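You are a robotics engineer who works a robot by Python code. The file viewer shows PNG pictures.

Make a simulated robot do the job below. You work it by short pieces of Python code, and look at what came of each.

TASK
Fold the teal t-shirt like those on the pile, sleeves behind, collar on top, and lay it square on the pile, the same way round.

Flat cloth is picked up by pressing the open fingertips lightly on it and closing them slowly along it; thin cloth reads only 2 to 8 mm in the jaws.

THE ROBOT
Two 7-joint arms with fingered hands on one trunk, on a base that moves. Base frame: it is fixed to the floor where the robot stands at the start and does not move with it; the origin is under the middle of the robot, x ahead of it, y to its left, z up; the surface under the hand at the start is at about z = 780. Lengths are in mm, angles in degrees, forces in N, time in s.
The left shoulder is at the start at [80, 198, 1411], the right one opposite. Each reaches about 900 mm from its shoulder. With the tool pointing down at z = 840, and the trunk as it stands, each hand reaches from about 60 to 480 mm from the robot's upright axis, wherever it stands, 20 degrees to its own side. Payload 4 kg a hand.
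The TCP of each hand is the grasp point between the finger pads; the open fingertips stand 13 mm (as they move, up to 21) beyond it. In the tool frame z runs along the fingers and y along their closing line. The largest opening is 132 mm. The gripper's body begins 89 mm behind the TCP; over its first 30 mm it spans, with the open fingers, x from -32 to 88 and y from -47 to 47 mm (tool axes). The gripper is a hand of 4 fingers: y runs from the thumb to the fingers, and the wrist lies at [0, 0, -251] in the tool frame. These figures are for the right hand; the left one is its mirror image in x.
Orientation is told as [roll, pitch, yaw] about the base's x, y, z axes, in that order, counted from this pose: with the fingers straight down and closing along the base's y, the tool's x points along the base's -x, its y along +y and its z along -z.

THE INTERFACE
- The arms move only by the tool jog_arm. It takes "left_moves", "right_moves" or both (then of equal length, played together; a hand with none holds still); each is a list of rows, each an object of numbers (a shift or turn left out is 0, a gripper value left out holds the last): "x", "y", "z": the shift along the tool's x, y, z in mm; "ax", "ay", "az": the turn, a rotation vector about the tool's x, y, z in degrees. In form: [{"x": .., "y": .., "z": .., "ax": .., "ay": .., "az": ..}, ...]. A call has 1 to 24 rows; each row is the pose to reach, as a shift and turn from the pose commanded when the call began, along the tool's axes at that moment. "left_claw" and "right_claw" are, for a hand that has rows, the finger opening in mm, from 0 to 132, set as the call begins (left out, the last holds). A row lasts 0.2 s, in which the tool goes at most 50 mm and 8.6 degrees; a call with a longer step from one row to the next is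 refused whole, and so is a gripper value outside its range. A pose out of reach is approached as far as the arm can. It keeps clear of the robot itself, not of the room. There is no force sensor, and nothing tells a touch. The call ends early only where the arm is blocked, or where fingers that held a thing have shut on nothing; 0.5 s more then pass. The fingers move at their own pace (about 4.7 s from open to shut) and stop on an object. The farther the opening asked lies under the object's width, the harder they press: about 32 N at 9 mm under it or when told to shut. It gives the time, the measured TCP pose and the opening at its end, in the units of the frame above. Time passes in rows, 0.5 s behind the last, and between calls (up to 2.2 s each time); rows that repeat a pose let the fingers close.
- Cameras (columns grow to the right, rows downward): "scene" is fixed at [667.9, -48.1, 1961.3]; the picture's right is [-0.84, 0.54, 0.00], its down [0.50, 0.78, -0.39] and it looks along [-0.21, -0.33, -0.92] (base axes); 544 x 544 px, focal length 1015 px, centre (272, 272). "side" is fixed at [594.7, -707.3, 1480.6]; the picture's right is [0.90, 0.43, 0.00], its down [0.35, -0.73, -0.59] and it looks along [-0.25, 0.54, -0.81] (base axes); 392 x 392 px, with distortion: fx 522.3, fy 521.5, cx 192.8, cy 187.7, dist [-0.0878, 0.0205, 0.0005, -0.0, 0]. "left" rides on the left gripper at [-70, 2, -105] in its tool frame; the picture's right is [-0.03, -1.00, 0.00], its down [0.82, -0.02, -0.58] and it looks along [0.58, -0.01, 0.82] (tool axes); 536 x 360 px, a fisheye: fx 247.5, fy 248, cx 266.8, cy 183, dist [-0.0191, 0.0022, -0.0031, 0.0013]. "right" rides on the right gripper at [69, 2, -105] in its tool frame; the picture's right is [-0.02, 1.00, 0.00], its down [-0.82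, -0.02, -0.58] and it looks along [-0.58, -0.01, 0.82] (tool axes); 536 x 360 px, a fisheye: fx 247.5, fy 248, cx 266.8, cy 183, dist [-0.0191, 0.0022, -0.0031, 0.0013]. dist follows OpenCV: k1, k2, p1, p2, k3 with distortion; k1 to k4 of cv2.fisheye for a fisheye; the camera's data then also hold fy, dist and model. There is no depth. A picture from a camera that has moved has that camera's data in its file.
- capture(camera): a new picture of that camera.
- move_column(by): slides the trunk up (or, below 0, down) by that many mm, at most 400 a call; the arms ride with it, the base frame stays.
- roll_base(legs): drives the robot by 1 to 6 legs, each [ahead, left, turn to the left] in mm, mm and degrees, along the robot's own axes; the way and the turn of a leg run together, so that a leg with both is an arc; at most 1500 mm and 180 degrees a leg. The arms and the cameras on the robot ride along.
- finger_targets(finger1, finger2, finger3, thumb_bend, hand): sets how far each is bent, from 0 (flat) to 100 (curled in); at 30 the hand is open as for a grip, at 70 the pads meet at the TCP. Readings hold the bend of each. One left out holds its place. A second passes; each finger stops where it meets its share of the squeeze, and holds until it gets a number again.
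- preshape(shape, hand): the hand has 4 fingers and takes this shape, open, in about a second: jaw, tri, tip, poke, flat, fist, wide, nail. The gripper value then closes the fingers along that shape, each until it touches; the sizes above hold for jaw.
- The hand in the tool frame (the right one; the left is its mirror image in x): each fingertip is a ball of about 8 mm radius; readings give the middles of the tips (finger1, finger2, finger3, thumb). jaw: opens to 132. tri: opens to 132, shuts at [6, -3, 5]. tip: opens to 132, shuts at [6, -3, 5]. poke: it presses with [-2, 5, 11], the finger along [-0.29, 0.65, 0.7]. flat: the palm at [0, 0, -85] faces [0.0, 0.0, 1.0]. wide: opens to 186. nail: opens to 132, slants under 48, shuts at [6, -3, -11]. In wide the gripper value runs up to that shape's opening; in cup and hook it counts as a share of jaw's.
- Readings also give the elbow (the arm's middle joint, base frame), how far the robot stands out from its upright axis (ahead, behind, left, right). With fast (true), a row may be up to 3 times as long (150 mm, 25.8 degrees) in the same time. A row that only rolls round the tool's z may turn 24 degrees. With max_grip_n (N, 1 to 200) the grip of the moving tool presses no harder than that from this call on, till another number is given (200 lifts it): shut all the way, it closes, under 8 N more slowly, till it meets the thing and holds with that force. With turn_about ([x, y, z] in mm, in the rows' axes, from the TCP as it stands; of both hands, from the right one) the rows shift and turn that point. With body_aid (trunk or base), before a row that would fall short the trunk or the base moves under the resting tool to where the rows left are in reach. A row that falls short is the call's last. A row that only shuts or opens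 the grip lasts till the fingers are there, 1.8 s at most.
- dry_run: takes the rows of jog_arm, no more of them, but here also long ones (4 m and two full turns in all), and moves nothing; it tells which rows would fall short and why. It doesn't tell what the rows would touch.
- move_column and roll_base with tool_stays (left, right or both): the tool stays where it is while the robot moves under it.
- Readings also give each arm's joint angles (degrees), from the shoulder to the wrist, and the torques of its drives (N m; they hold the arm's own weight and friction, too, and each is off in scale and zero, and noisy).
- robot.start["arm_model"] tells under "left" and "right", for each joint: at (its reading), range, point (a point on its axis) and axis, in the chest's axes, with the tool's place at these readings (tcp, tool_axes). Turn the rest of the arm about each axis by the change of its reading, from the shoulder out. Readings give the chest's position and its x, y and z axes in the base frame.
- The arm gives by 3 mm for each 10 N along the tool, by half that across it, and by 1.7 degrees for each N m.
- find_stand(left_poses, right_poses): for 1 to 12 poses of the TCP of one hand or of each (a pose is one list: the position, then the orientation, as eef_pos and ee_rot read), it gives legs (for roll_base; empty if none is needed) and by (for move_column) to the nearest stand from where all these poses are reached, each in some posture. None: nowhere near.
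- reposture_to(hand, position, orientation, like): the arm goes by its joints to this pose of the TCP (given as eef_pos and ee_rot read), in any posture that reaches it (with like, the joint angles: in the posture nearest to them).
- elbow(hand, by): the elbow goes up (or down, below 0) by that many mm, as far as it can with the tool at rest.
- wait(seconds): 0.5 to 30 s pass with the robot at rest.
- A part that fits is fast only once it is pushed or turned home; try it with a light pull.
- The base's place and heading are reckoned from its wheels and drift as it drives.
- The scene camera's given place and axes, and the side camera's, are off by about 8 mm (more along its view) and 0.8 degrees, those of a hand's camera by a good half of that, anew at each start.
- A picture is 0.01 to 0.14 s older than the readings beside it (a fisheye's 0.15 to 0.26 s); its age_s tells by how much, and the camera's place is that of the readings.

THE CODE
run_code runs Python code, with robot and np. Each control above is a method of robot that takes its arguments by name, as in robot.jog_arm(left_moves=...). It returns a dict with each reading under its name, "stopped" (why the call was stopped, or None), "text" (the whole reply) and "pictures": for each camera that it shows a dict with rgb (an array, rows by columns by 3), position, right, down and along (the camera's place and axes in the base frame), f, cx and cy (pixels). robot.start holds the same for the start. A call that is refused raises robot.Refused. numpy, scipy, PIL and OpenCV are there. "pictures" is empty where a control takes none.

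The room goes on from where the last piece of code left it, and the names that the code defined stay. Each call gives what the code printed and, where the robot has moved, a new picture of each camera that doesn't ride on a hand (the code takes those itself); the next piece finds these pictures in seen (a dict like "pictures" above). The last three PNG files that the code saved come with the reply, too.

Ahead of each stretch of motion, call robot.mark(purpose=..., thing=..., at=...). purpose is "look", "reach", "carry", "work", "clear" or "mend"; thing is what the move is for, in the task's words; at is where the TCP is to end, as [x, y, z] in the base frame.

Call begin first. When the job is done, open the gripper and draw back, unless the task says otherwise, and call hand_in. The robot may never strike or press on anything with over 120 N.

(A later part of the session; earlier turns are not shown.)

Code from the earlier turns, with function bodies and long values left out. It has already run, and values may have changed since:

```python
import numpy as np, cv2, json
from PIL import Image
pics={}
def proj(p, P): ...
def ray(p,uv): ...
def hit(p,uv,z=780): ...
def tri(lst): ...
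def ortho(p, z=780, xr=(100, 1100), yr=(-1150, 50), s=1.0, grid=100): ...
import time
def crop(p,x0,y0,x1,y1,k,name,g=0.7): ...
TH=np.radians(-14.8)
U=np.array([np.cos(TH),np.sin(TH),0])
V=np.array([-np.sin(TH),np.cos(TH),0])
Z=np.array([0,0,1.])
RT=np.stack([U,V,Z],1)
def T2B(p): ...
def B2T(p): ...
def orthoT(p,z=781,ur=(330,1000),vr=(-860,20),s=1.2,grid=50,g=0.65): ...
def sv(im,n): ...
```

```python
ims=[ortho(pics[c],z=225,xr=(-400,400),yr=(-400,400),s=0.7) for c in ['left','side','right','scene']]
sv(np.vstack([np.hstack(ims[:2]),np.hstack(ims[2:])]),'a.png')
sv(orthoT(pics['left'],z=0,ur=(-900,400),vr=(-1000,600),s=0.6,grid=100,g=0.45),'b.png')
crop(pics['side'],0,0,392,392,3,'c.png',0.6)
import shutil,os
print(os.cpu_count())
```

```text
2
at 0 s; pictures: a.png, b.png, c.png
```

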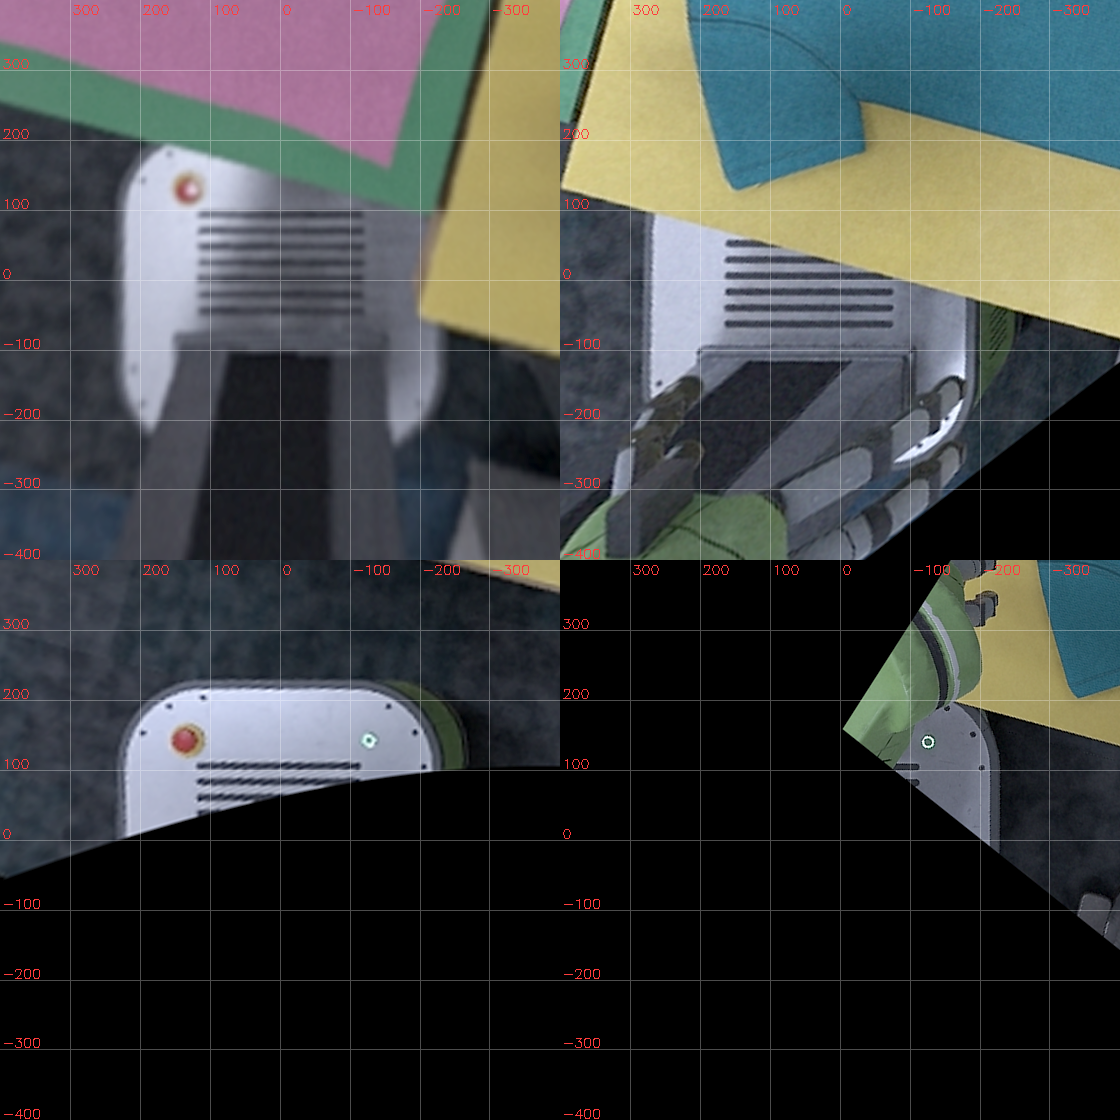

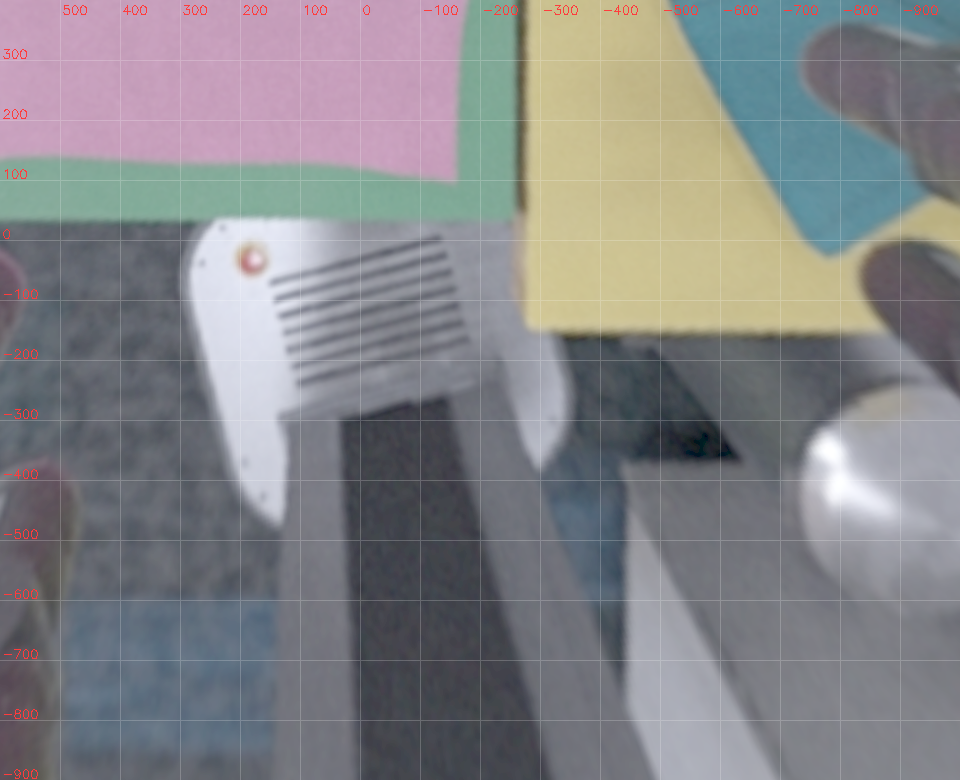

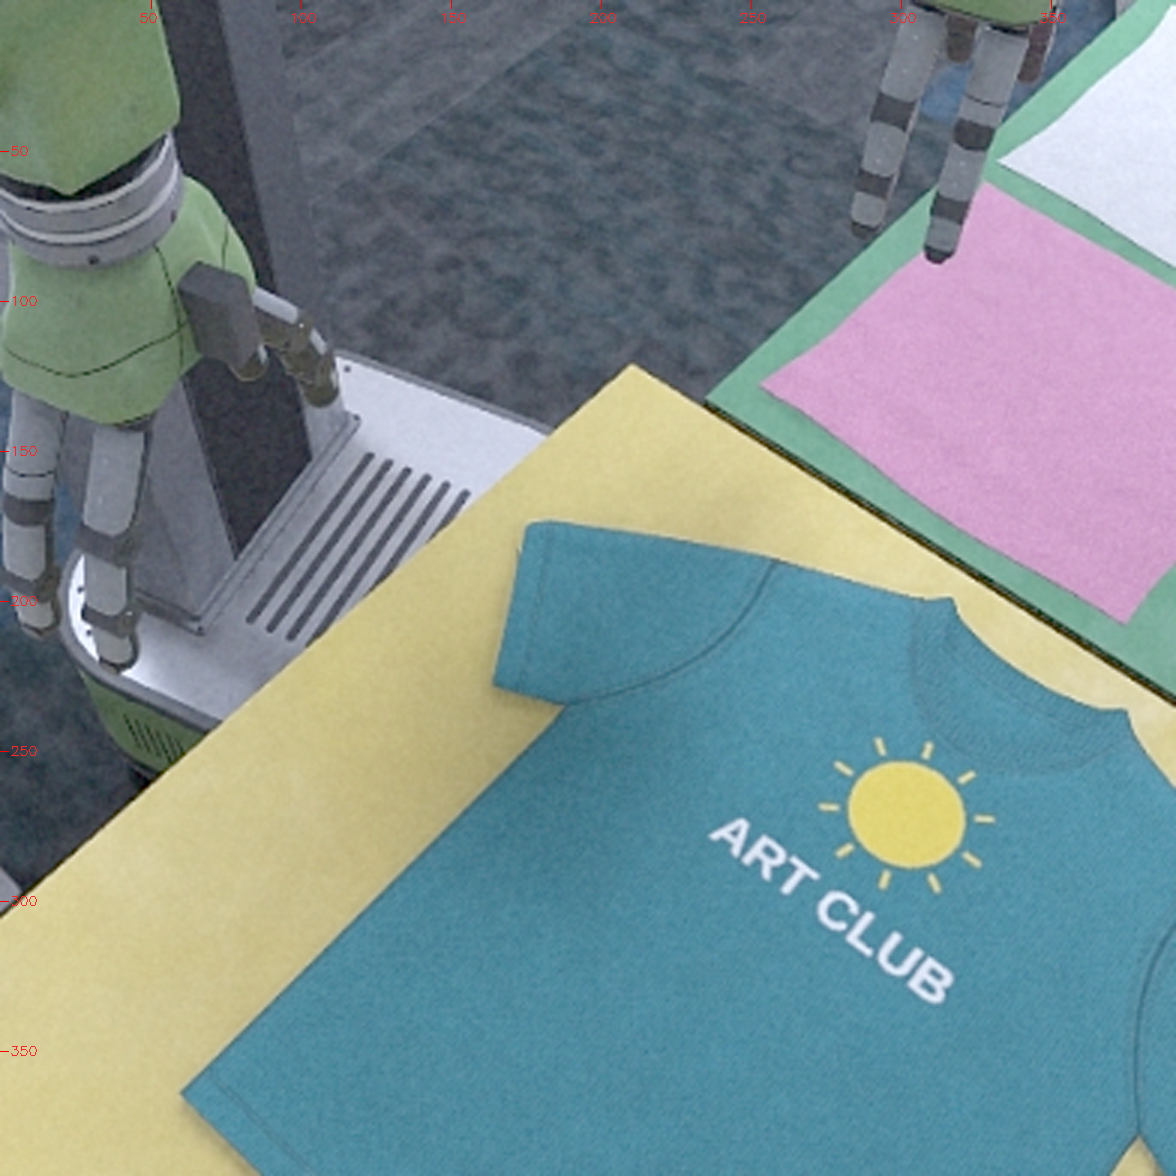

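```python
from scipy.spatial.transform import Rotation as Rot
from scipy.optimize import least_squares
AM=robot.start['arm_model']
R0=np.diag([-1.,1,-1])
def rpy2R(rpy): return Rot.from_euler('xyz',rpy,degrees=True).as_matrix()@R0
def R2rpy(R): return Rot.from_matrix(R@R0.T).as_euler('xyz',degrees=True)
def rodr(a,t):
    K=np.array([[0,-a[2],a[1]],[a[2],0,-a[0]],[-a[1],a[0],0]]); return np.eye(3)+np.sin(t)*K+(1-np.cos(t))*K@K
def fk(h,q):
    m=AM[h]; R=np.eye(3); t=np.zeros(3); pts=[]
    for i in range(7):
        p=np.array(m['point'][i]); a=np.array(m['axis'][i]); a=a/np.linalg.norm(a)
        pts.append(R@p+t)
        Ri=rodr(a,np.radians(q[i]-m['at'][i])); t=t+R@(p-Ri@p); R=R@Ri
    return R@np.array(m['tcp'])+t, R@np.array(m['tool_axes']).T, np.array(pts)
def ik(h,P,R,q0=None,w=0.02):
    m=AM[h]; lo,hi=np.array(m['range']).T
    q0=np.clip(np.array(m['at'] if q0 is None else q0,float),lo+3.1,hi-3.1)
    def f(q):
        p,r,_=fk(h,q); return np.r_[p-P,200*Rot.from_matrix(r@R.T).as_rotvec(),w*(q-q0)]
    s=least_squares(f,q0,bounds=(lo+3,hi-3),max_nfev=60)
    return s.x,np.linalg.norm(s.fun[:6])
def Rz(a): return rodr(np.array([0,0,1.]),np.radians(a))
def Ry(a): return rodr(np.array([0,1.,0]),np.radians(a))
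def Rx(a): return rodr(np.array([1.,0,0]),np.radians(a))
def toolT(yaw,lean=0,roll=0):
    # table frame orientation; lean>0: the wrist leans to +u ; roll>0: wrist leans to -v
    return Rx(roll)@Ry(lean)@Rz(yaw)@R0
def check(stand,poses,verbose=True):
    u0,v0,hd,zc=stand; Rs=Rz(hd); out=[]
    qs={'left':None,'right':None}
    for name,h,P,R in poses:
        Pc=Rs.T@(np.array(P,float)-[u0,v0,zc]); Rc=Rs.T@R
        q,e=ik(h,Pc,Rc,qs[h]); qs[h]=q
        pts=fk(h,q)[2]@Rs.T+[u0,v0,zc]
        out.append(e)
        if verbose: print(f'{name:8s}{h:6s} err {e:5.1f} q',np.round(q),'elbow',np.round(pts[3]),'local',np.round(Pc))
    return out
np.set_printoptions(suppress=True,linewidth=170,precision=2)
P12=[]
for n,u,z in [('pinch1',573,800),('top1',700,980),('lay1',500,800),('pinch2',680,800),('top2',520,970)]:
    P12+=[(n,'left',(u,-98,z),toolT(90)),(n,'right',(u,-456,z),toolT(90))]
P3=[('pick3','left',(650,-261,800),toolT(0)),('pick3','right',(530,-261,800),toolT(0)),
    ('top3','left',(650,-261,1070),toolT(0)),('top3','right',(530,-261,1070),toolT(0)),
    ('pre3','left',(560,-586,1070),toolT(90)),('pre3','right',(560,-706,1070),toolT(90)),
    ('put3','left',(790,-586,860),toolT(90)),('put3','right',(790,-706,860),toolT(90))]
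for st in [(170,-270,0,1250),(250,-330,-20,1280)]:
    print(st); check(st,P12+P3)
print(shutil.which('gcc'),shutil.which('cc'))
```

```text
(170, -270, 0, 1250)
pinch1  left   err   0.0 q [ -5. -18.  38.  98. 109. 160. -66.] elbow [286. -74. 944.] local [ 403.  172. -450.]
pinch1  right  err   0.0 q [ -2. -38.  72.  72. 129. 135. -49.] elbow [ 270. -465.  999.] local [ 403. -186. -450.]
top1    left   err   0.5 q [ -3.  -0.  92.  26. 108. 161. -68.] elbow [ 413.  -81. 1123.] local [ 530.  172. -270.]
top1    right  err   0.8 q [ -1.  -1.  92.  26. 109. 161. -70.] elbow [ 413. -462. 1123.] local [ 530. -186. -270.]
lay1    left   err   0.0 q [ -6. -51.  67.  91. 128. 138. -46.] elbow [200. -66. 992.] local [ 330.  172. -450.]
lay1    right  err   0.0 q [ -2. -51.  67.  91. 128. 137. -50.] elbow [ 199. -468.  993.] local [ 330. -186. -450.]
pinch2  left   err   0.0 q [ -4.  -6.  54.  59. 129. 136. -48.] elbow [378. -79. 997.] local [ 510.  172. -450.]
pinch2  right  err   0.0 q [ -1.  -7.  54.  59. 129. 136. -50.] elbow [ 378. -463.  998.] local [ 510. -186. -450.]
top2    left   err  38.6 q [ -6. -63.  92.  98. 108. 161. -66.] elbow [ 211.  -67. 1044.] local [ 350.  172. -280.]
top2    right  err  38.3 q [ -2. -63.  92.  97. 109. 161. -69.] elbow [ 211. -467. 1045.] local [ 350. -186. -280.]
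pick3   left   err   0.0 q [ -25.   -5.   58.   51.  132.  132. -113.] elbow [ 375. -131. 1011.] local [ 480.    9. -450.]
pick3   right  err   0.0 q [-36. -12.  34.  96. 109. 161.  55.] elbow [ 298. -430.  944.] local [ 360.    9. -450.]
top3    left   err  48.5 q [ -25.   21.   92.    5.  108.  161. -136.] elbow [ 429. -157. 1192.] local [ 480.    9. -180.]
top3    right  err  92.2 q [-36. -43.  92.  90. 109. 161.  55.] elbow [ 278. -444. 1045.] local [ 360.    9. -180.]
pre3    left   err   0.0 q [-59.  62.  30.  25. 109. 161. -13.] elbow [ 411. -340. 1213.] local [ 390. -316. -180.]
pre3    right  err  83.8 q [  38.  -25.   92.   69.  108.  161. -109.] elbow [ 327. -527. 1067.] local [ 390. -436. -180.]
put3    left   err  73.5 q [-44.  78. -12.  19. 157.  81.  20.] elbow [ 488. -299. 1178.] local [ 620. -316. -390.]
put3    right  err   0.0 q [ 24.  44.  23.  31. 138. 123. -66.] elbow [ 509. -582. 1100.] local [ 620. -436. -390.]
(250, -330, -20, 1280)
pinch1  left   err   0.0 q [ 42. -39.  28. 121. 124. 143. -78.] elbow [ 296. -208.  978.] local [ 224.  328. -480.]
pinch1  right  err   0.0 q [-35. -33.  64.  74. 133. 131. -32.] elbow [ 279. -535. 1013.] local [ 347.   -8. -480.]
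top1    left   err  29.0 q [ 33. -49.  92.  81. 108. 161. -85.] elbow [ 406. -166. 1072.] local [ 344.  372. -300.]
top1    right  err   0.0 q [-31.  -3.  89.  30. 115. 154. -54.] elbow [ 414. -511. 1135.] local [ 466.   36. -300.]
lay1    left   err   0.0 q [ 53. -63.  42. 121. 136. 124. -77.] elbow [ 244. -267. 1034.] local [ 156.  304. -480.]
lay1    right  err   0.0 q [-39. -50.  67.  86. 134. 128. -26.] elbow [ 211. -557. 1022.] local [ 278.  -33. -480.]
pinch2  left   err   0.0 q [ 34. -31.  48.  92. 126. 140. -68.] elbow [ 389. -171.  987.] local [ 325.  365. -480.]
pinch2  right  err   0.0 q [-31.  -7.  55.  54. 135. 127. -34.] elbow [ 380. -516. 1026.] local [ 447.   29. -480.]
top2    left   err  45.0 q [  49.  -63.   47.  144.  108.  161. -101.] elbow [ 250. -248. 1032.] local [ 174.  310. -310.]
top2    right  err  22.8 q [-38. -60.  92.  90. 109. 161. -54.] elbow [ 233. -548. 1073.] local [ 297.  -26. -310.]
pick3   left   err   0.0 q [   1.  -29.   38.  103.  122.  145. -129.] elbow [ 370. -162.  973.] local [ 352.  202. -480.]
pick3   right  err   0.0 q [-66. -10.  41.  77. 127. 139.  83.] elbow [ 320. -476.  991.] local [ 240.  161. -480.]
top3    left   err  76.5 q [   1.  -63.   92.  107.  108.  161. -142.] elbow [ 357. -158. 1074.] local [ 352.  202. -210.]
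top3    right  err  68.2 q [-66. -26.  92.  66. 109. 161.  64.] elbow [ 323. -473. 1095.] local [ 240.  161. -210.]
pre3    left   err  33.3 q [-48.  18.  92.   5. 109. 161.  -4.] elbow [ 465. -353. 1212.] local [ 379. -135. -210.]
pre3    right  err  76.4 q [   9.  -43.   92.   87.  109.  161. -100.] elbow [ 287. -557. 1075.] local [ 420. -247. -210.]
put3    left   err   0.0 q [-26.  36.  40.  15. 144. 112.  10.] elbow [ 578. -365. 1139.] local [ 595.  -56. -420.]
put3    right  err   0.0 q [ -3.  31.  30.  40. 136. 126. -62.] elbow [ 497. -615. 1089.] local [ 636. -169. -420.]
None None
at 0 s; pictures: none, as the robot has not moved
```

```python
src=r'''
import numpy as np, scipy.sparse as sp, cv2
from scipy.spatial import Delaunay, cKDTree
def shirt(h=22.):
    # (a across, b along v) in mm ; centre a=0
    half=[(0,-52),(28,-50),(52,-36),(66,-47),(138,-76),(258,-148),(203,-238),(166,-223),(166,-486),(0,-486)]
    poly=np.array(half+[(-a,b) for a,b in half[-2:0:-1]],float)
    B=[]
    for i in range(len(poly)):
        p,q=poly[i],poly[(i+1)%len(poly)]; n=max(1,int(round(np.linalg.norm(q-p)/h)))
        B+=[p+(q-p)*k/n for k in range(n)]
    pf=poly.astype(np.float32)
    I=[(a,b) for a in np.arange(-12,13)*h for b in -486+np.arange(0,30)*h if cv2.pointPolygonTest(pf,(float(a),float(b)),True)>0.55*h]
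    P=np.array(B+I); rng=np.random.default_rng(0)
    T=Delaunay(P+rng.normal(0,1e-3,P.shape)).simplices
    e1=P[T[:,1]]-P[T[:,0]]; e2=P[T[:,2]]-P[T[:,0]]; A=(e1[:,0]*e2[:,1]-e1[:,1]*e2[:,0])/2
    keep=np.array([cv2.pointPolygonTest(pf,tuple(map(float,c)),True)>0 for c in P[T].mean(1)])&(np.abs(A)>20)
    T=T[keep]; A=A[keep]; T[A<0]=T[A<0][:,::-1]
    return P,T,np.abs(A)
def cr(a,b): return np.stack([a[:,1]*b[:,2]-a[:,2]*b[:,1],a[:,2]*b[:,0]-a[:,0]*b[:,2],a[:,0]*b[:,1]-a[:,1]*b[:,0]],1)
def dot(a,b): return np.einsum('ij,ij->i',a,b)
class Cloth:
    def __init__(s,Lb=18.,mu=0.5,mus=0.5,h=22.,th=2.6,ks=1.0e6,dt=5e-4):
        s.P,s.T,A=shirt(h); n=s.n=len(s.P); s.mu,s.mus,s.th,s.dt=mu,mus,th,dt; s.h=h
        s.x=np.c_[s.P[:,0]+661,s.P[:,1],np.full(n,th/2)]; s.v=np.zeros((n,3))
        ed={}
        for t in s.T:
            for i in range(3): ed.setdefault(tuple(sorted((t[i],t[(i+1)%3]))),[]).append(t[(i+2)%3])
        s.E=np.array(list(ed)); m=len(s.E)
        s.D=sp.csr_matrix((np.r_[np.ones(m),-np.ones(m)],(np.r_[np.arange(m),np.arange(m)],np.r_[s.E[:,0],s.E[:,1]])),shape=(m,n)); s.Dt=s.D.T.tocsr()
        s.L=np.linalg.norm(s.D@s.P,axis=1); s.ks=ks
        def cot(a,b): return a@b/abs(a[0]*b[1]-a[1]*b[0])
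        Q=sp.lil_matrix((n,n))
        for (i,j),o in ed.items():
            if len(o)<2: continue
            x0,x1,x2,x3=s.P[[i,j,o[0],o[1]]]; e0=x1-x0
            c01,c02,c03,c04=cot(e0,x2-x0),cot(e0,x3-x0),cot(-e0,x2-x1),cot(-e0,x3-x1)
            K=np.array([c03+c04,c01+c02,-c01-c03,-c02-c04]); a=sum(abs(e0[0]*(y-x0)[1]-e0[1]*(y-x0)[0])/2 for y in (x2,x3))
            idx=[i,j,o[0],o[1]]
            for p in range(4):
                for q in range(4): Q[idx[p],idx[q]]+=K[p]*K[q]/a
        s.Q=(Q.tocsr()*(Lb**3*9810/h**2)); s.t=0; s.k=0; s.pins=None; s.boxes=[]; s.balls=None
        s.far=np.linalg.norm(s.P[:,None]-s.P[s.T].mean(1)[None],axis=2)>1.15*h
    def pairs(s):
        X=s.x[s.T]; c=X.mean(1)
        M=cKDTree(s.x).sparse_distance_matrix(cKDTree(c),0.95*s.h,output_type='ndarray'); i,j=M['i'],M['j']
        k=s.far[i,j]; i,j=i[k],j[k]
        a=X[j,0]; e1=X[j,1]-a; e2=X[j,2]-a; N=cr(e1,e2); nn=dot(N,N); d=s.x[i]-a
        w2=dot(cr(e1,d),N)/nn; w1=dot(cr(d,e2),N)/nn; N/=np.sqrt(nn)[:,None]; ds=dot(d,N)
        k=(w1>-.08)&(w2>-.08)&(w1+w2<1.08)&(np.abs(ds)<s.th+3)
        i,j,w1,w2,N,ds=i[k],j[k],w1[k],w2[k],N[k],ds[k]; m=len(i)
        s.N=N*np.sign(ds)[:,None]; r=np.arange(m)
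        s.C=sp.csr_matrix((np.r_[np.ones(m),-(1-w1-w2),-w1,-w2],(np.r_[r,r,r,r],np.r_[i,s.T[j,0],s.T[j,1],s.T[j,2]])),shape=(m,s.n)); s.Ct=s.C.T.tocsr()
    def step(s):
        dt=s.dt
        if s.k%8==0: s.pairs()
        s.k+=1; s.t+=dt
        d=s.D@s.x; l=np.sqrt(dot(d,d)); d/=l[:,None]; e=l-s.L
        f=-(s.Dt@(d*(s.ks*np.where(e<0,0.15,1)*e+60*dot(s.D@s.v,d))[:,None]))-s.Q@(s.x+0.01*s.v)-5*s.v; f[:,2]-=9810
        if len(s.N):
            g=s.th-dot(s.C@s.x,s.N); rv=s.C@s.v; vn=dot(rv,s.N)
            fn=np.where(g>0,np.maximum(1.0e5*g-60*vn,0),0); vt=rv-vn[:,None]*s.N; sv=np.sqrt(dot(vt,vt))+1e-9
            f+=s.Ct@(fn[:,None]*s.N-vt*(np.minimum(s.mus*fn/sv,450))[:,None])
        s.v+=dt*f
        z0=np.full(s.n,s.th/2)
        for (u0,u1,v0,v1,zt) in s.boxes:
            ins=np.minimum(np.minimum(s.x[:,0]-u0,u1-s.x[:,0]),np.minimum(s.x[:,1]-v0,v1-s.x[:,1]))
            z0=np.maximum(z0,zt*np.clip(1+ins/10,0,1)+s.th/2)
        dv=np.maximum(np.minimum((z0-s.x[:,2])/dt,100)-s.v[:,2],0); s.v[:,2]+=dv
        sv=np.hypot(s.v[:,0],s.v[:,1])+1e-9; s.v[:,:2]*=np.maximum(0,1-s.mu*dv/sv)[:,None]
        if s.pins is not None: s.v[s.pins]=(s.tgt-s.x[s.pins])/dt
        s.x+=dt*s.v
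    def run(s,T):
        for i in range(int(T/s.dt)): s.step()
    def grab(s,hands,dirs,sel=None,G=25,W=24):
        # hands: points on the cloth, dirs: closing direction (2D). gathers a fin
        idx=[];loc=[];own=[]
        for k,(p,dv) in enumerate(zip(hands,dirs)):
            dv=np.array(dv,float); tv=np.array([-dv[1],dv[0]]); r=s.x[:,:2]-p[:2]; a=r@dv; b=r@tv
            m=(np.abs(a)<G)&(np.abs(b)<W)
            if sel is not None: m&=sel
            i=np.where(m)[0]; top=s.x[i,2].max()
            for j in i:
                low=(top-s.x[j,2]>s.th*0.8) and sel is None and s.multi
                off=(np.sign(a[j])*min(abs(a[j])*.5,(1.3 if low else 3.9 if s.multi else 1.5)))
                loc.append(np.r_[dv*off+tv*b[j],G+6-abs(a[j])-(3 if low else 0)]); idx.append(j); own.append(k)
        s.pins=np.array(idx); s.loc=np.array(loc); s.own=np.array(own); s.H=np.array(hands,float); x0=s.x[s.pins].copy()
        x1=s.H[s.own]+s.loc; n=int(0.6/s.dt)
        for i in range(n):
            w=(i+1)/n; s.tgt=x0+(x1-x0)*np.array([w*w,w*w,np.sqrt(1-(1-w*w)**2)]); s.step()
        s.R=np.eye(3)
    def move(s,H,T,R=None):
        H=np.array(H,float); R=s.R if R is None else R
        x0=s.tgt.copy(); x1=H[s.own]+s.loc@R.T; n=int(T/s.dt)
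        for i in range(n): s.tgt=x0+(x1-x0)*(i+1)/n; s.step()
        s.H=H; s.R=R
    multi=False
def draw(x,T,P,eye=(0,0,1),up=(1,0,0),c=(600,-300,0),size=(420,420),k=0.75):
    e=np.array(eye,float); e/=np.linalg.norm(e); r=np.cross(up,e); r/=np.linalg.norm(r); u=np.cross(e,r)
    d=x-np.array(c); p=np.c_[size[0]/2+k*(d@r),size[1]/2-k*(d@u)]; z=d@e
    im=np.full((size[1],size[0],3),235,np.uint8)
    N=cr(x[T[:,1]]-x[T[:,0]],x[T[:,2]]-x[T[:,0]]); N/=np.linalg.norm(N,axis=1)[:,None]
    cen=P[T].mean(1); zb=np.full((size[1],size[0]),-1e9)
    L=e+0.6*u+0.4*r; L/=np.linalg.norm(L)
    for t in range(len(T)):
        q=p[T[t]]; x0,y0=np.maximum(np.floor(q.min(0)).astype(int),0); x1,y1=np.minimum(np.ceil(q.max(0)).astype(int)+1,size)
        if x1<=x0 or y1<=y0: continue
        M=np.c_[q,np.ones(3)]
        if abs(np.linalg.det(M))<1e-3: continue
        X,Y=np.meshgrid(np.arange(x0,x1),np.arange(y0,y1)); w=np.stack([X,Y,np.ones_like(X)],-1)@np.linalg.inv(M)
        zz=w@z[T[t]]; m=(w.min(-1)>=-1e-3)&(zz>zb[y0:y1,x0:x1])
        col=np.array([40,170,190.]) if N[t]@e>0 else np.array([230,140,60.])
        if abs(cen[t,0])>166: col=col*np.array([1,0.6,1])
        if np.hypot(cen[t,0],cen[t,1]+160)<30 and N[t]@e>0: col=np.array([240,220,40.])
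        zb[y0:y1,x0:x1][m]=zz[m]; im[y0:y1,x0:x1][m]=col*(0.35+0.65*abs(N[t]@L))
    return im
'''
open('mycloth.py','w').write(src)
import importlib,sys
sys.path.insert(0,os.getcwd())
import mycloth; importlib.reload(mycloth)
c=mycloth.Cloth(); print(c.n,len(c.T))
t0=time.time()
def HH(u,z,d=0): return [(u,-98+d,z),(u,-456-d,z)]
fr=[]
def snap(c,cc=(620,-270,60)):
    fr.append(np.vstack([mycloth.draw(c.x,c.T,c.P,c=cc,size=(330,330),k=0.6),mycloth.draw(c.x,c.T,c.P,eye=(0.05,1,0.15),up=(0,0,1),c=cc,size=(330,200),k=0.6),mycloth.draw(c.x,c.T,c.P,eye=(0,0,-1),c=cc,size=(330,330),k=0.6)]))
c.grab(np.array(HH(573,0.)),[(1,0),(1,0)]); snap(c)
c.move(HH(700,170),2); c.run(.3); snap(c)
c.move(HH(500,0),2.5); snap(c); c.pins=None; c.run(.7); snap(c)
print(time.time()-t0)
sv(np.hstack(fr),'a.png')
```

```text
353 624
4.985783100128174
at 0 s; pictures: a.png
```

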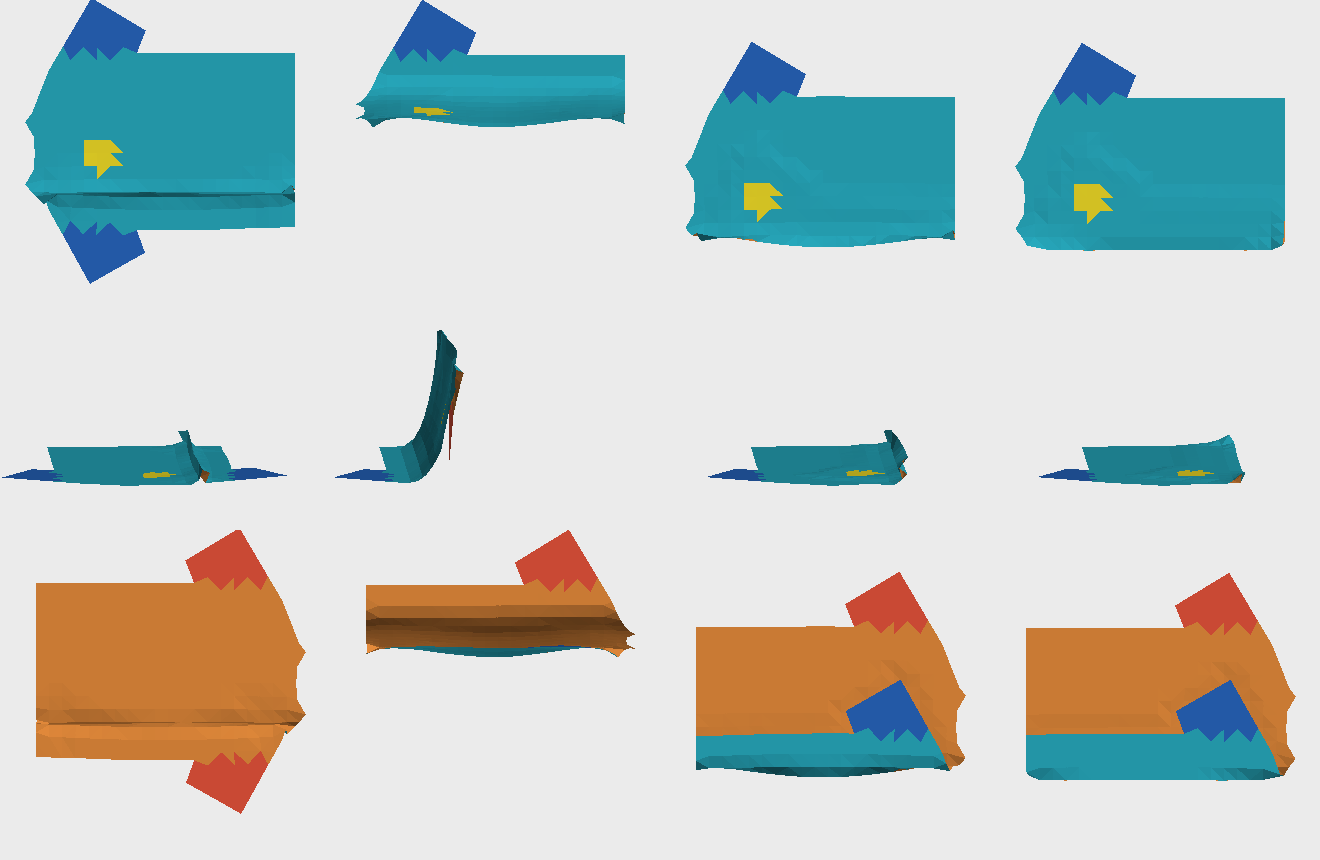

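```python
def findpt(c,a,b):
    i=np.argsort(np.hypot(c.P[:,0]-a,c.P[:,1]-b))[:3]
    w=np.linalg.lstsq(np.vstack([c.P[i].T,np.ones(3)]),[a,b,1],rcond=None)[0]; return w@c.x[i]
def simB(Lb,mu,mus,multi=False,back=140,H2=165,h=22.,full=True):
    c=mycloth.Cloth(Lb=Lb,mu=mu,mus=mus,h=h); c.boxes=[(585,803,-738,-555,50)]
    c.grab(np.array(HH(573,0.)),[(1,0),(1,0)])
    c.move(HH(690,165,2),1.5); c.move(HH(500,0,2),2.2); c.pins=None; c.run(.5)
    u2=findpt(c,88,-270)[0]
    c.grab(np.array(HH(u2,0.)),[(1,0),(1,0)],sel=c.P[:,0]>0)
    c.move(HH(u2-back,H2,2),1.5); snap(c)
    c.move(HH(u2-15,0,2),2.0); c.pins=None; c.run(.5); snap(c)
    if not full: return c
    m=findpt(c,0,-262); c.multi=multi
    Hs=lambda cu,cv,z,a:[(cu+60*np.cos(np.radians(a)),cv+60*np.sin(np.radians(a)),z),(cu-60*np.cos(np.radians(a)),cv-60*np.sin(np.radians(a)),z)]
    c.grab(np.array(Hs(m[0],m[1],3.,0)),[(0,1),(0,1)],sel=None if multi else np.abs(c.P[:,0])<92)
    c.move(Hs(m[0],m[1],260,0),2.); snap(c,(m[0],m[1],130))
    for k in range(1,7): c.move(Hs(m[0]+(540-m[0])*k/6,m[1]+(-646-m[1])*k/6,260,15*k),.4,Rz(15*k))
    c.run(.3); snap(c,(620,-646,130))
    c.move(Hs(600,-646,235,90),.6); c.move(Hs(700,-646,150,90),1.); snap(c,(660,-646,130))
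    c.move(Hs(790,-646,55,90),1.2); c.pins=None; c.run(.6); snap(c,(690,-646,100))
    return c
def snap(c,cc=(620,-270,60)):
    fr.append(np.vstack([mycloth.draw(c.x,c.T,c.P,c=cc,size=(250,200),k=0.5),mycloth.draw(c.x,c.T,c.P,eye=(0.25,1,0.15),up=(0,0,1),c=cc,size=(250,170),k=0.5),mycloth.draw(c.x,c.T,c.P,eye=(0,0,-1),c=cc,size=(250,200),k=0.5)]))
t0=time.time()
for nm,args in [('a',(18,.5,.5,False)),('b',(11,.7,.7,True))]:
    fr=[]; c=simB(*args); sv(np.hstack(fr),nm+'.png'); print(time.time()-t0)
```

```text
16.14127540588379
32.669901609420776
at 0 s; pictures: a.png, b.png
```

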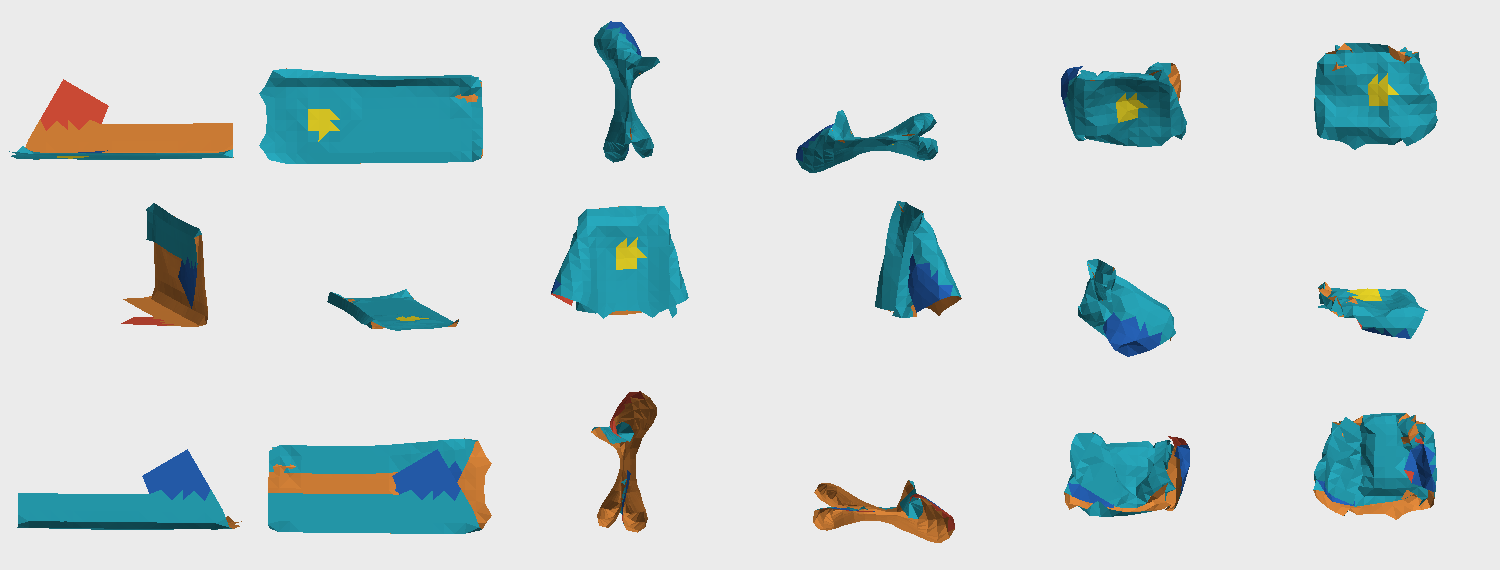

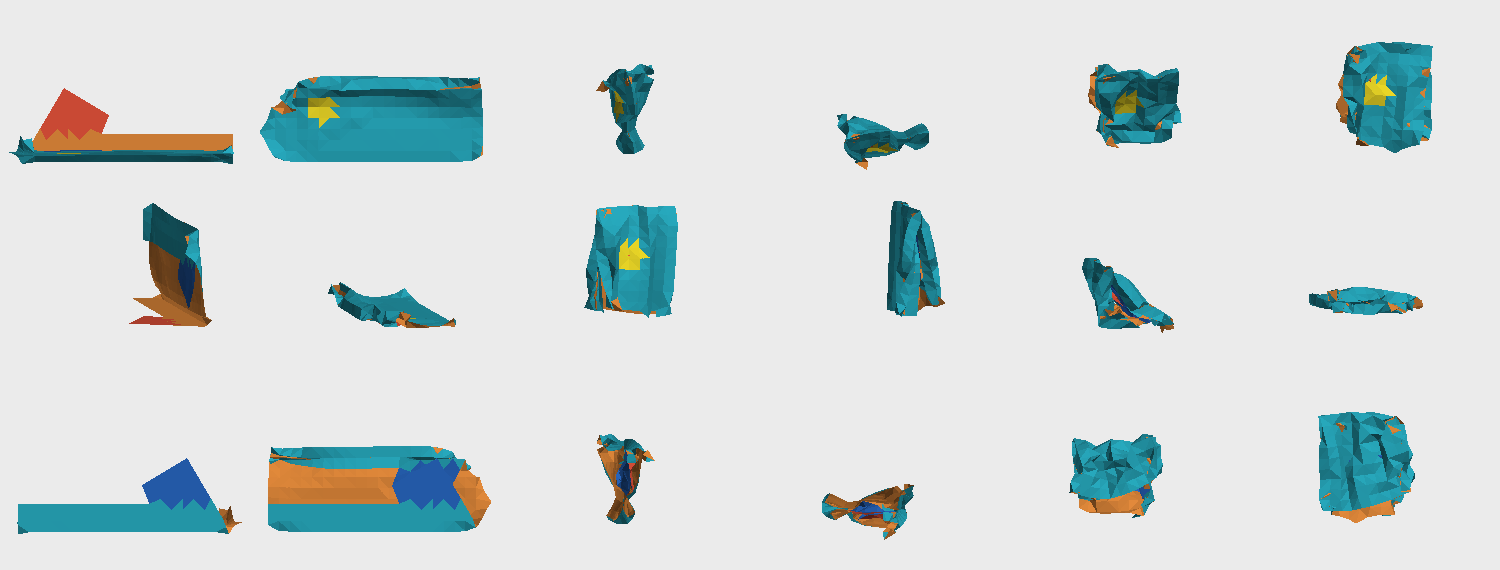

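```python
for lean in [0,-15,15]:
    print('lean',lean)
    rs=np.arange(100,620,40); print('  z   ',' '.join(f'{r:4d}' for r in rs))
    for z in range(-660,-160,50):
        row=[];q=None
        for r in rs:
            q,e=ik('right',np.array([78+r,-196,z]),toolT(90,lean),q if q is not None else [0,-40,60,90,128,138,-50],w=0.002); row.append(e)
        print(z,' ',' '.join('   .' if e<1 else f'{e:4.0f}' for e in row))
```

```text
lean 0
  z     100  140  180  220  260  300  340  380  420  460  500  540  580
-660      .    .    .    .    .    .    .    .    .    .    .   23   46
-610      .    .    .    .    .    .    .    .    .    .    .    1   25
-560      .    .    .    .    .    .    .    .    .    .    .    .    7
-510      .    .    .    .    .    .    .    .    .    .    .    .    .
-460      .    .    .    .    .    .    .    .    .    .    .    .    .
-410      .    .    .    .    .    .    .    .    .    .    .    .    .
-360     19   17   16    7    .    .    .    .    .    .    .    .    .
-310     58   45   44   37   22   24   21   13    .    .    .    .    .
-260     96   78   72   66   51   51   50   43   28    .    .    .    .
-210    131  111   99   93   79   77   77   71   57   23    .    .    .
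lean -15
  z     100  140  180  220  260  300  340  380  420  460  500  540  580
-660      3    2    .    .    .    .    .    .    .    .    .    5   19
-610      .    .    .    .    .    .    .    .    .    .    .    .    .
-560      .    .    .    .    .    .    .    .    .    .    .    .    .
-510      .    .    .    .    .    .    .    .    .    .    .    .    .
-460     15    .    .    .    .    .    .    .    .    .    .    .    .
-410     32    6    .    .    .    .    .    .    .    .    .    .    .
-360     40   15    .    .    .    .    .    .    .    .    .    .    .
-310     56   23    .    .    .    .    .    .    .    .    .    .    .
-260     84   53   29   23   13    6    6    1    .    .    .    .    .
-210    114   83   59   50   39   33   33   28   18    2    .    .    .
lean 15
  z     100  140  180  220  260  300  340  380  420  460  500  540  580
-660      .    .    .    .    .    .    .    .    .   16   37   59   82
-610      .    .    .    .    .    .    .    .    .    .   18   40   63
-560      .    .    .    .    .    .    .    .    .    .    1   23   46
-510      .    .    .    .    .    .    .    .    .    .    .    9   33
-460      .    .    .    .    .    .    .    .    .    .    .    .   21
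-410     31   30   20    6    7    2    .    .    .    .    .    .   12
-360     58   61   55   37   38   36   27    6    .    .    .    .    6
-310     89   89   87   71   65   67   61   38    7    2    .    .    1
-260    125  117  115  103   93   95   92   68   39   25   16    .    .
-210    160  148  143  133  121  122  121   98   69   48   40   20    .
at 0 s; pictures: none, as the robot has not moved
```

```python
last=robot.start
def cur(h,r=None):
    r=r or last
    return np.array(r[h+'_eef_pos'],float), rpy2R(r[h+'_ee_rot'])
def row(P0,Rr0,P,R):
    d=Rr0.T@(np.array(P,float)-P0); a=np.degrees(Rot.from_matrix(Rr0.T@R).as_rotvec())
    return dict(x=float(d[0]),y=float(d[1]),z=float(d[2]),ax=float(a[0]),ay=float(a[1]),az=float(a[2]))
def dry(L=None,Rr=None):
    kw={}
    if L: kw['left_moves']=[row(*cur('left'),P,R) for P,R in L]
    if Rr: kw['right_moves']=[row(*cur('right'),P,R) for P,R in Rr]
    try: return robot.dry_run(**kw)['text']
    except robot.Refused as e: return 'refused '+str(e)
print(dry(Rr=[((x,-196,790),toolT(90)) for x in (400,450,500,550,580,610)]))
print(dry(L=[((450,180,950),toolT(45)),((450,180,950),toolT(90))]+[((x,180,790),toolT(90)) for x in (400,450,500,550,580,610)]))
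print(dry(L=[((500,0,900),toolT(0))]*4,Rr=[((x,y,900),toolT(0)) for x,y in ((330,-200),(340,0),(380,0),(400,0))]))
print(dry(L=[((500,60,900),toolT(90))]*4,Rr=[((500,y,900),toolT(90)) for y in (-200,-100,-60,-45)]))
```

```text
every row is in reach
right fingertips at the last pose, as now bent (base frame): [[535.0, -213.0, 786.0], [535.0, -177.0, 786.0], [683.0, -177.0, 786.0], [683.0, -213.0, 786.0]]
every row is in reach
left fingertips at the last pose, as now bent (base frame): [[535.0, 199.0, 786.0], [535.0, 163.0, 786.0], [683.0, 163.0, 786.0], [683.0, 199.0, 786.0]]
right hand would fall short: row 2, 3, 4 (row 2: the arm would meet the other arm; short by 10.0 mm and 0.0 degrees; no clear posture reaches the last pose from here; it does with the base 71.0 mm ahead and 71.0 to the left; it does with the tool turned by [30.0, 0.0, 0.0] degrees about the base axes; with body_aid the robot looks for a place from which the rows are in reach)
left fingertips at the last pose, as now bent (base frame): [[517.0, 75.0, 896.0], [481.0, 75.0, 896.0], [481.0, -73.0, 896.0], [517.0, -73.0, 896.0]]
right fingertips at the last pose, as now bent (base frame): [[381.0, 75.0, 895.0], [417.0, 75.0, 895.0], [417.0, -73.0, 895.0], [381.0, -73.0, 895.0]]
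every row is in reach
left fingertips at the last pose, as now bent (base frame): [[425.0, 79.0, 895.0], [425.0, 43.0, 896.0], [573.0, 43.0, 896.0], [573.0, 79.0, 896.0]]
right fingertips at the last pose, as now bent (base frame): [[425.0, -62.0, 895.0], [425.0, -26.0, 895.0], [573.0, -26.0, 895.0], [573.0, -62.0, 896.0]]
at 0 s; pictures: scene, side
```

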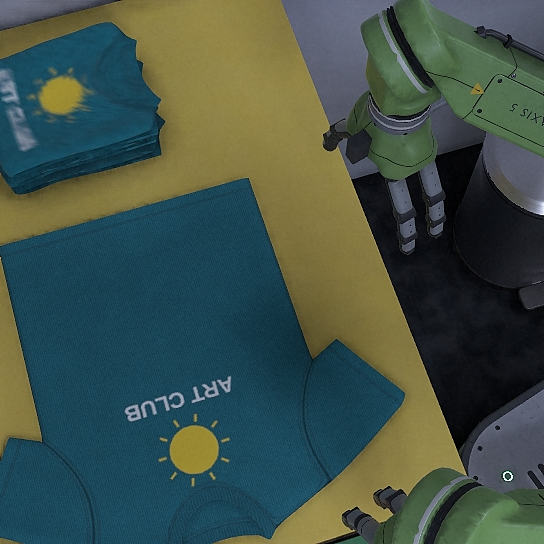

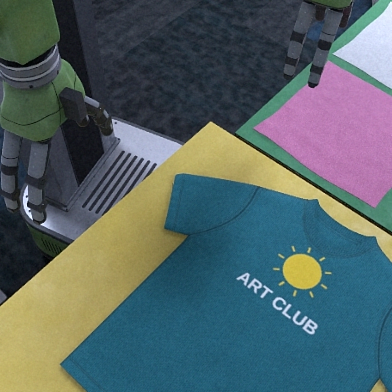

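```python
def pair(cx,cy,z,phi,lean,d=62):
    # local robot frame; phi: hand line turned clockwise from +y ; lean apart
    a=90-phi; e=np.array([np.cos(np.radians(a)),np.sin(np.radians(a)),0]); c=np.array([cx,cy,z])
    return (c+d*e,Rz(a)@Ry(lean)@R0),(c-d*e,Rz(a)@Ry(-lean)@R0)
def feas(cx,cy,phi,lean,z=795):
    l0,r0=pair(cx,cy,930,min(phi,45),lean,140); l1,r1=pair(cx,cy,850,phi,lean,100); l2,r2=pair(cx,cy,z,phi,lean)
    return dry(L=[l0,l1,l2],Rr=[r0,r1,r2])
t0=time.time()
for c_ in [(400,100),(400,0),(400,-100),(330,0)]:
    for lean in (0,10):
        s=''
        for phi in (30,45,60,75):
            t=feas(*c_,phi,lean); ok=t.startswith('every')
            s+=f' {phi}:'+('ok ' if ok else ('meet' if 'meet' in t else 'far'))
        print(c_,lean,s,round(time.time()-t0))
crop(pics['right'],330,60,536,220,5,'a.png',0.4)
```

```text
(400, 100) 0  30:ok  45:ok  60:meet 75:meet 1
(400, 100) 10  30:ok  45:ok  60:ok  75:ok  2
(400, 0) 0  30:ok  45:ok  60:ok  75:meet 2
(400, 0) 10  30:ok  45:ok  60:ok  75:ok  3
(400, -100) 0  30:ok  45:ok  60:ok  75:ok  3
(400, -100) 10  30:ok  45:ok  60:ok  75:ok  4
(330, 0) 0  30:ok  45:meet 60:meet 75:meet 4
(330, 0) 10  30:meet 45:meet 60:meet 75:meet 5
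at 0 s; pictures: scene, side, a.png
```

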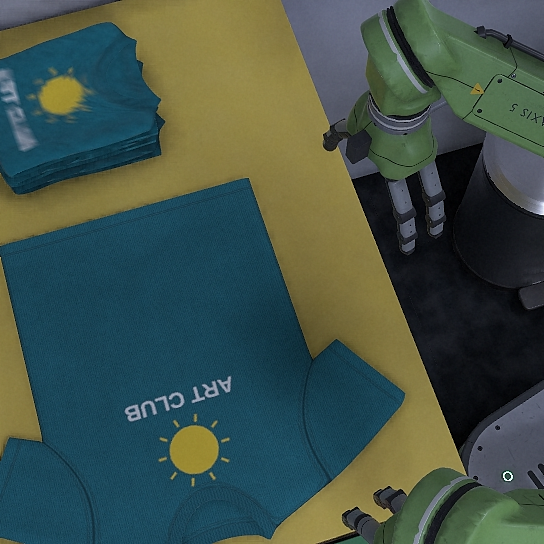

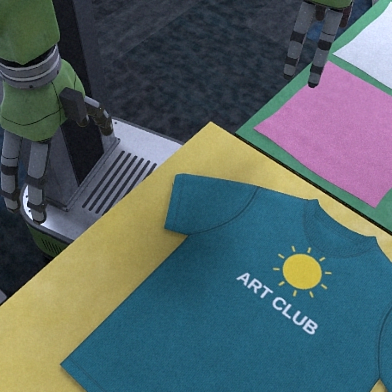

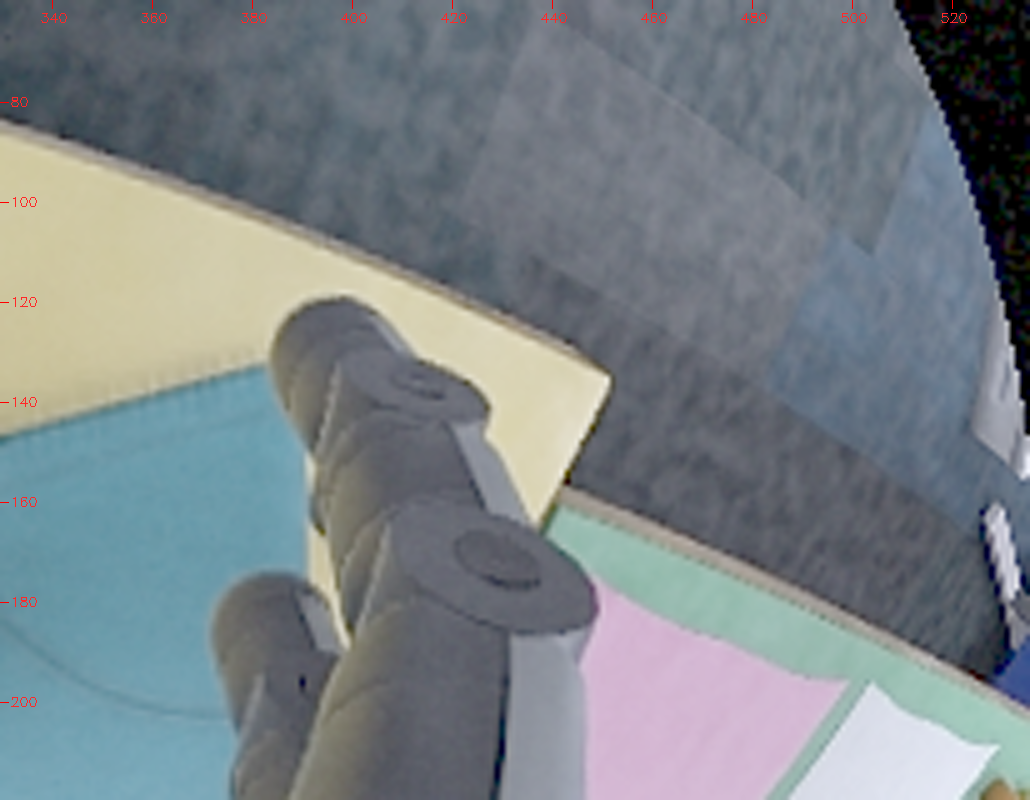

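```python
def asif(stand,P,R):
    u0,v0,hd=stand; Rs=Rz(-hd)
    p=Rs@(np.array(P,float)-[u0,v0,0]); return p+[3.2,0.8,0],Rs@R
def dryT(stand,L,Rr):
    t=dry([asif(stand,*a) for a in L],[asif(stand,*a) for a in Rr])
    return ' | '.join(l[:230] for l in t.split('\n') if 'fingertips at' not in l)
def seq12(v,uf=500):
    return [((573,v,900),toolT(45)),((573,v,860),toolT(90)),((573,v,793),toolT(90)),((690,v,960),toolT(90)),((uf+10,v,805),toolT(90,-25)),((uf+80,v,870),toolT(90)),((uf+176,v,793),toolT(90)),((uf+30,v,960),toolT(90)),((uf+165,v,805),toolT(90,22))]
for st in [(200,-100,-20),(200,-130,-20),(190,-120,-25),(180,-140,-25),(190,-100,-15)]:
    for uf in (500,480):
        print(st,uf,dryT(st,seq12(-98,uf),seq12(-456,uf)))
        cu=uf+88
        L=[((cu+40,-120,900),toolT(30)),((cu+62,-261,860),toolT(0)),((cu+62,-261,795),toolT(0)),((cu+62,-261,1010),toolT(0))]
        Rr=[((cu-62,-420,900),toolT(30)),((cu-62,-261,860),toolT(0)),((cu-62,-261,795),toolT(0)),((cu-62,-261,1010),toolT(0))]
        print('     pick',dryT(st,L,Rr))
```

```text
(200, -100, -20) 500 right hand would fall short: row 5, 9 (row 5: joint 5 at its end (1 is at the shoulder); short by 34.0 mm and 4.0 degrees; the last pose is in reach with the trunk moved by -200.0 mm; with body_aid the robot looks for a place from
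     pick every row is in reach
(200, -100, -20) 480 right hand would fall short: row 5, 9 (row 5: joint 5 at its end (1 is at the shoulder); short by 40.0 mm and 4.0 degrees; the last pose is in reach with the trunk moved by -150.0 mm; with body_aid the robot looks for a place from
     pick every row is in reach
(200, -130, -20) 500 right hand would fall short: row 5, 9 (row 5: joint 5 at its end (1 is at the shoulder); short by 31.0 mm and 3.0 degrees; no clear posture reaches the last pose from here; it does with the base 71.0 mm ahead and 71.0 to the left 
     pick right hand would fall short: row 3 (row 3: the arm would meet the other arm; short by 46.0 mm and 0.0 degrees; no clear posture reaches the last pose from here; it does with the base 100.0 mm ahead and 0.0 to the left; it does wit
(200, -130, -20) 480 right hand would fall short: row 5, 9 (row 5: joint 5 at its end (1 is at the shoulder); short by 37.0 mm and 4.0 degrees; no clear posture reaches the last pose from here; it does with the base 71.0 mm ahead and 71.0 to the left;
     pick right hand would fall short: row 3 (row 3: the arm would meet the other arm; short by 22.0 mm and 0.0 degrees; no clear posture reaches the last pose from here; it does with the base 100.0 mm ahead and 0.0 to the left; it does wit
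(190, -120, -25) 500 right hand would fall short: row 5, 9 (row 5: joint 5 at its end (1 is at the shoulder); short by 30.0 mm and 3.0 degrees; the last pose is in reach with the trunk moved by -300.0 mm; with body_aid the robot looks for a place from
     pick right hand would fall short: row 3 (row 3: the arm would meet the other arm; short by 43.0 mm and 0.0 degrees; no clear posture reaches the last pose from here; it does with the base 71.0 mm ahead and 71.0 to the left; it does wit
(190, -120, -25) 480 right hand would fall short: row 5, 9 (row 5: joint 5 at its end (1 is at the shoulder); short by 31.0 mm and 3.0 degrees; no clear posture reaches the last pose from here; it does with the base 71.0 mm ahead and 71.0 to the left 
     pick right hand would fall short: row 3 (row 3: the arm would meet the other arm; short by 11.0 mm and 0.0 degrees; no clear posture reaches the last pose from here; it does with the base 71.0 mm ahead and 71.0 to the left; it does wit
(180, -140, -25) 500 right hand would fall short: row 5, 9 (row 5: joint 5 at its end (1 is at the shoulder); short by 21.0 mm and 2.0 degrees; no clear posture reaches the last pose from here; it does with the base 0.0 mm ahead and 100.0 to the left 
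     pick left hand would fall short: row 2, 4 (row 2: the arm would meet the other arm; short by 5.0 mm and 1.0 degrees; another posture of the arm reaches the last pose; with body_aid the robot looks for a place from which the rows are in | right hand would fall short: row 3 (row 3: the arm would meet the other arm; short by 60.0 mm and 0.0 degrees; no clear posture reaches the last pose from here; it does with the base 71.0 mm ahead and 71.0 to the left; with body_a
(180, -140, -25) 480 right hand would fall short: row 5, 9 (row 5: joint 5 at its end (1 is at the shoulder); short by 27.0 mm and 3.0 degrees; no clear posture reaches the last pose from here; it does with the base 141.0 mm ahead and 141.0 to the lef
     pick right hand would fall short: row 3, 4 (row 3: the arm would meet the other arm; short by 54.0 mm and 0.0 degrees; no clear posture reaches the last pose from here; it does with the base 71.0 mm ahead and 71.0 to the left; with bod
(190, -100, -15) 500 right hand would fall short: row 5, 9 (row 5: joint 5 at its end (1 is at the shoulder); short by 42.0 mm and 4.0 degrees; the last pose is in reach with the trunk moved by -200.0 mm; with body_aid the robot looks for a place from
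     pick right hand would fall short: row 3 (row 3: the arm would meet the other arm; short by 22.0 mm and 0.0 degrees; no clear posture reaches the last pose from here; it does with the base 100.0 mm ahead and 0.0 to the left; it does wit
(190, -100, -15) 480 right hand would fall short: row 5, 9 (row 5: joint 5 at its end (1 is at the shoulder); short by 40.0 mm and 4.0 degrees; the last pose is in reach with the trunk moved by -150.0 mm; with body_aid the robot looks for a place from
     pick every row is in reach
at 0 s; pictures: scene, side
```

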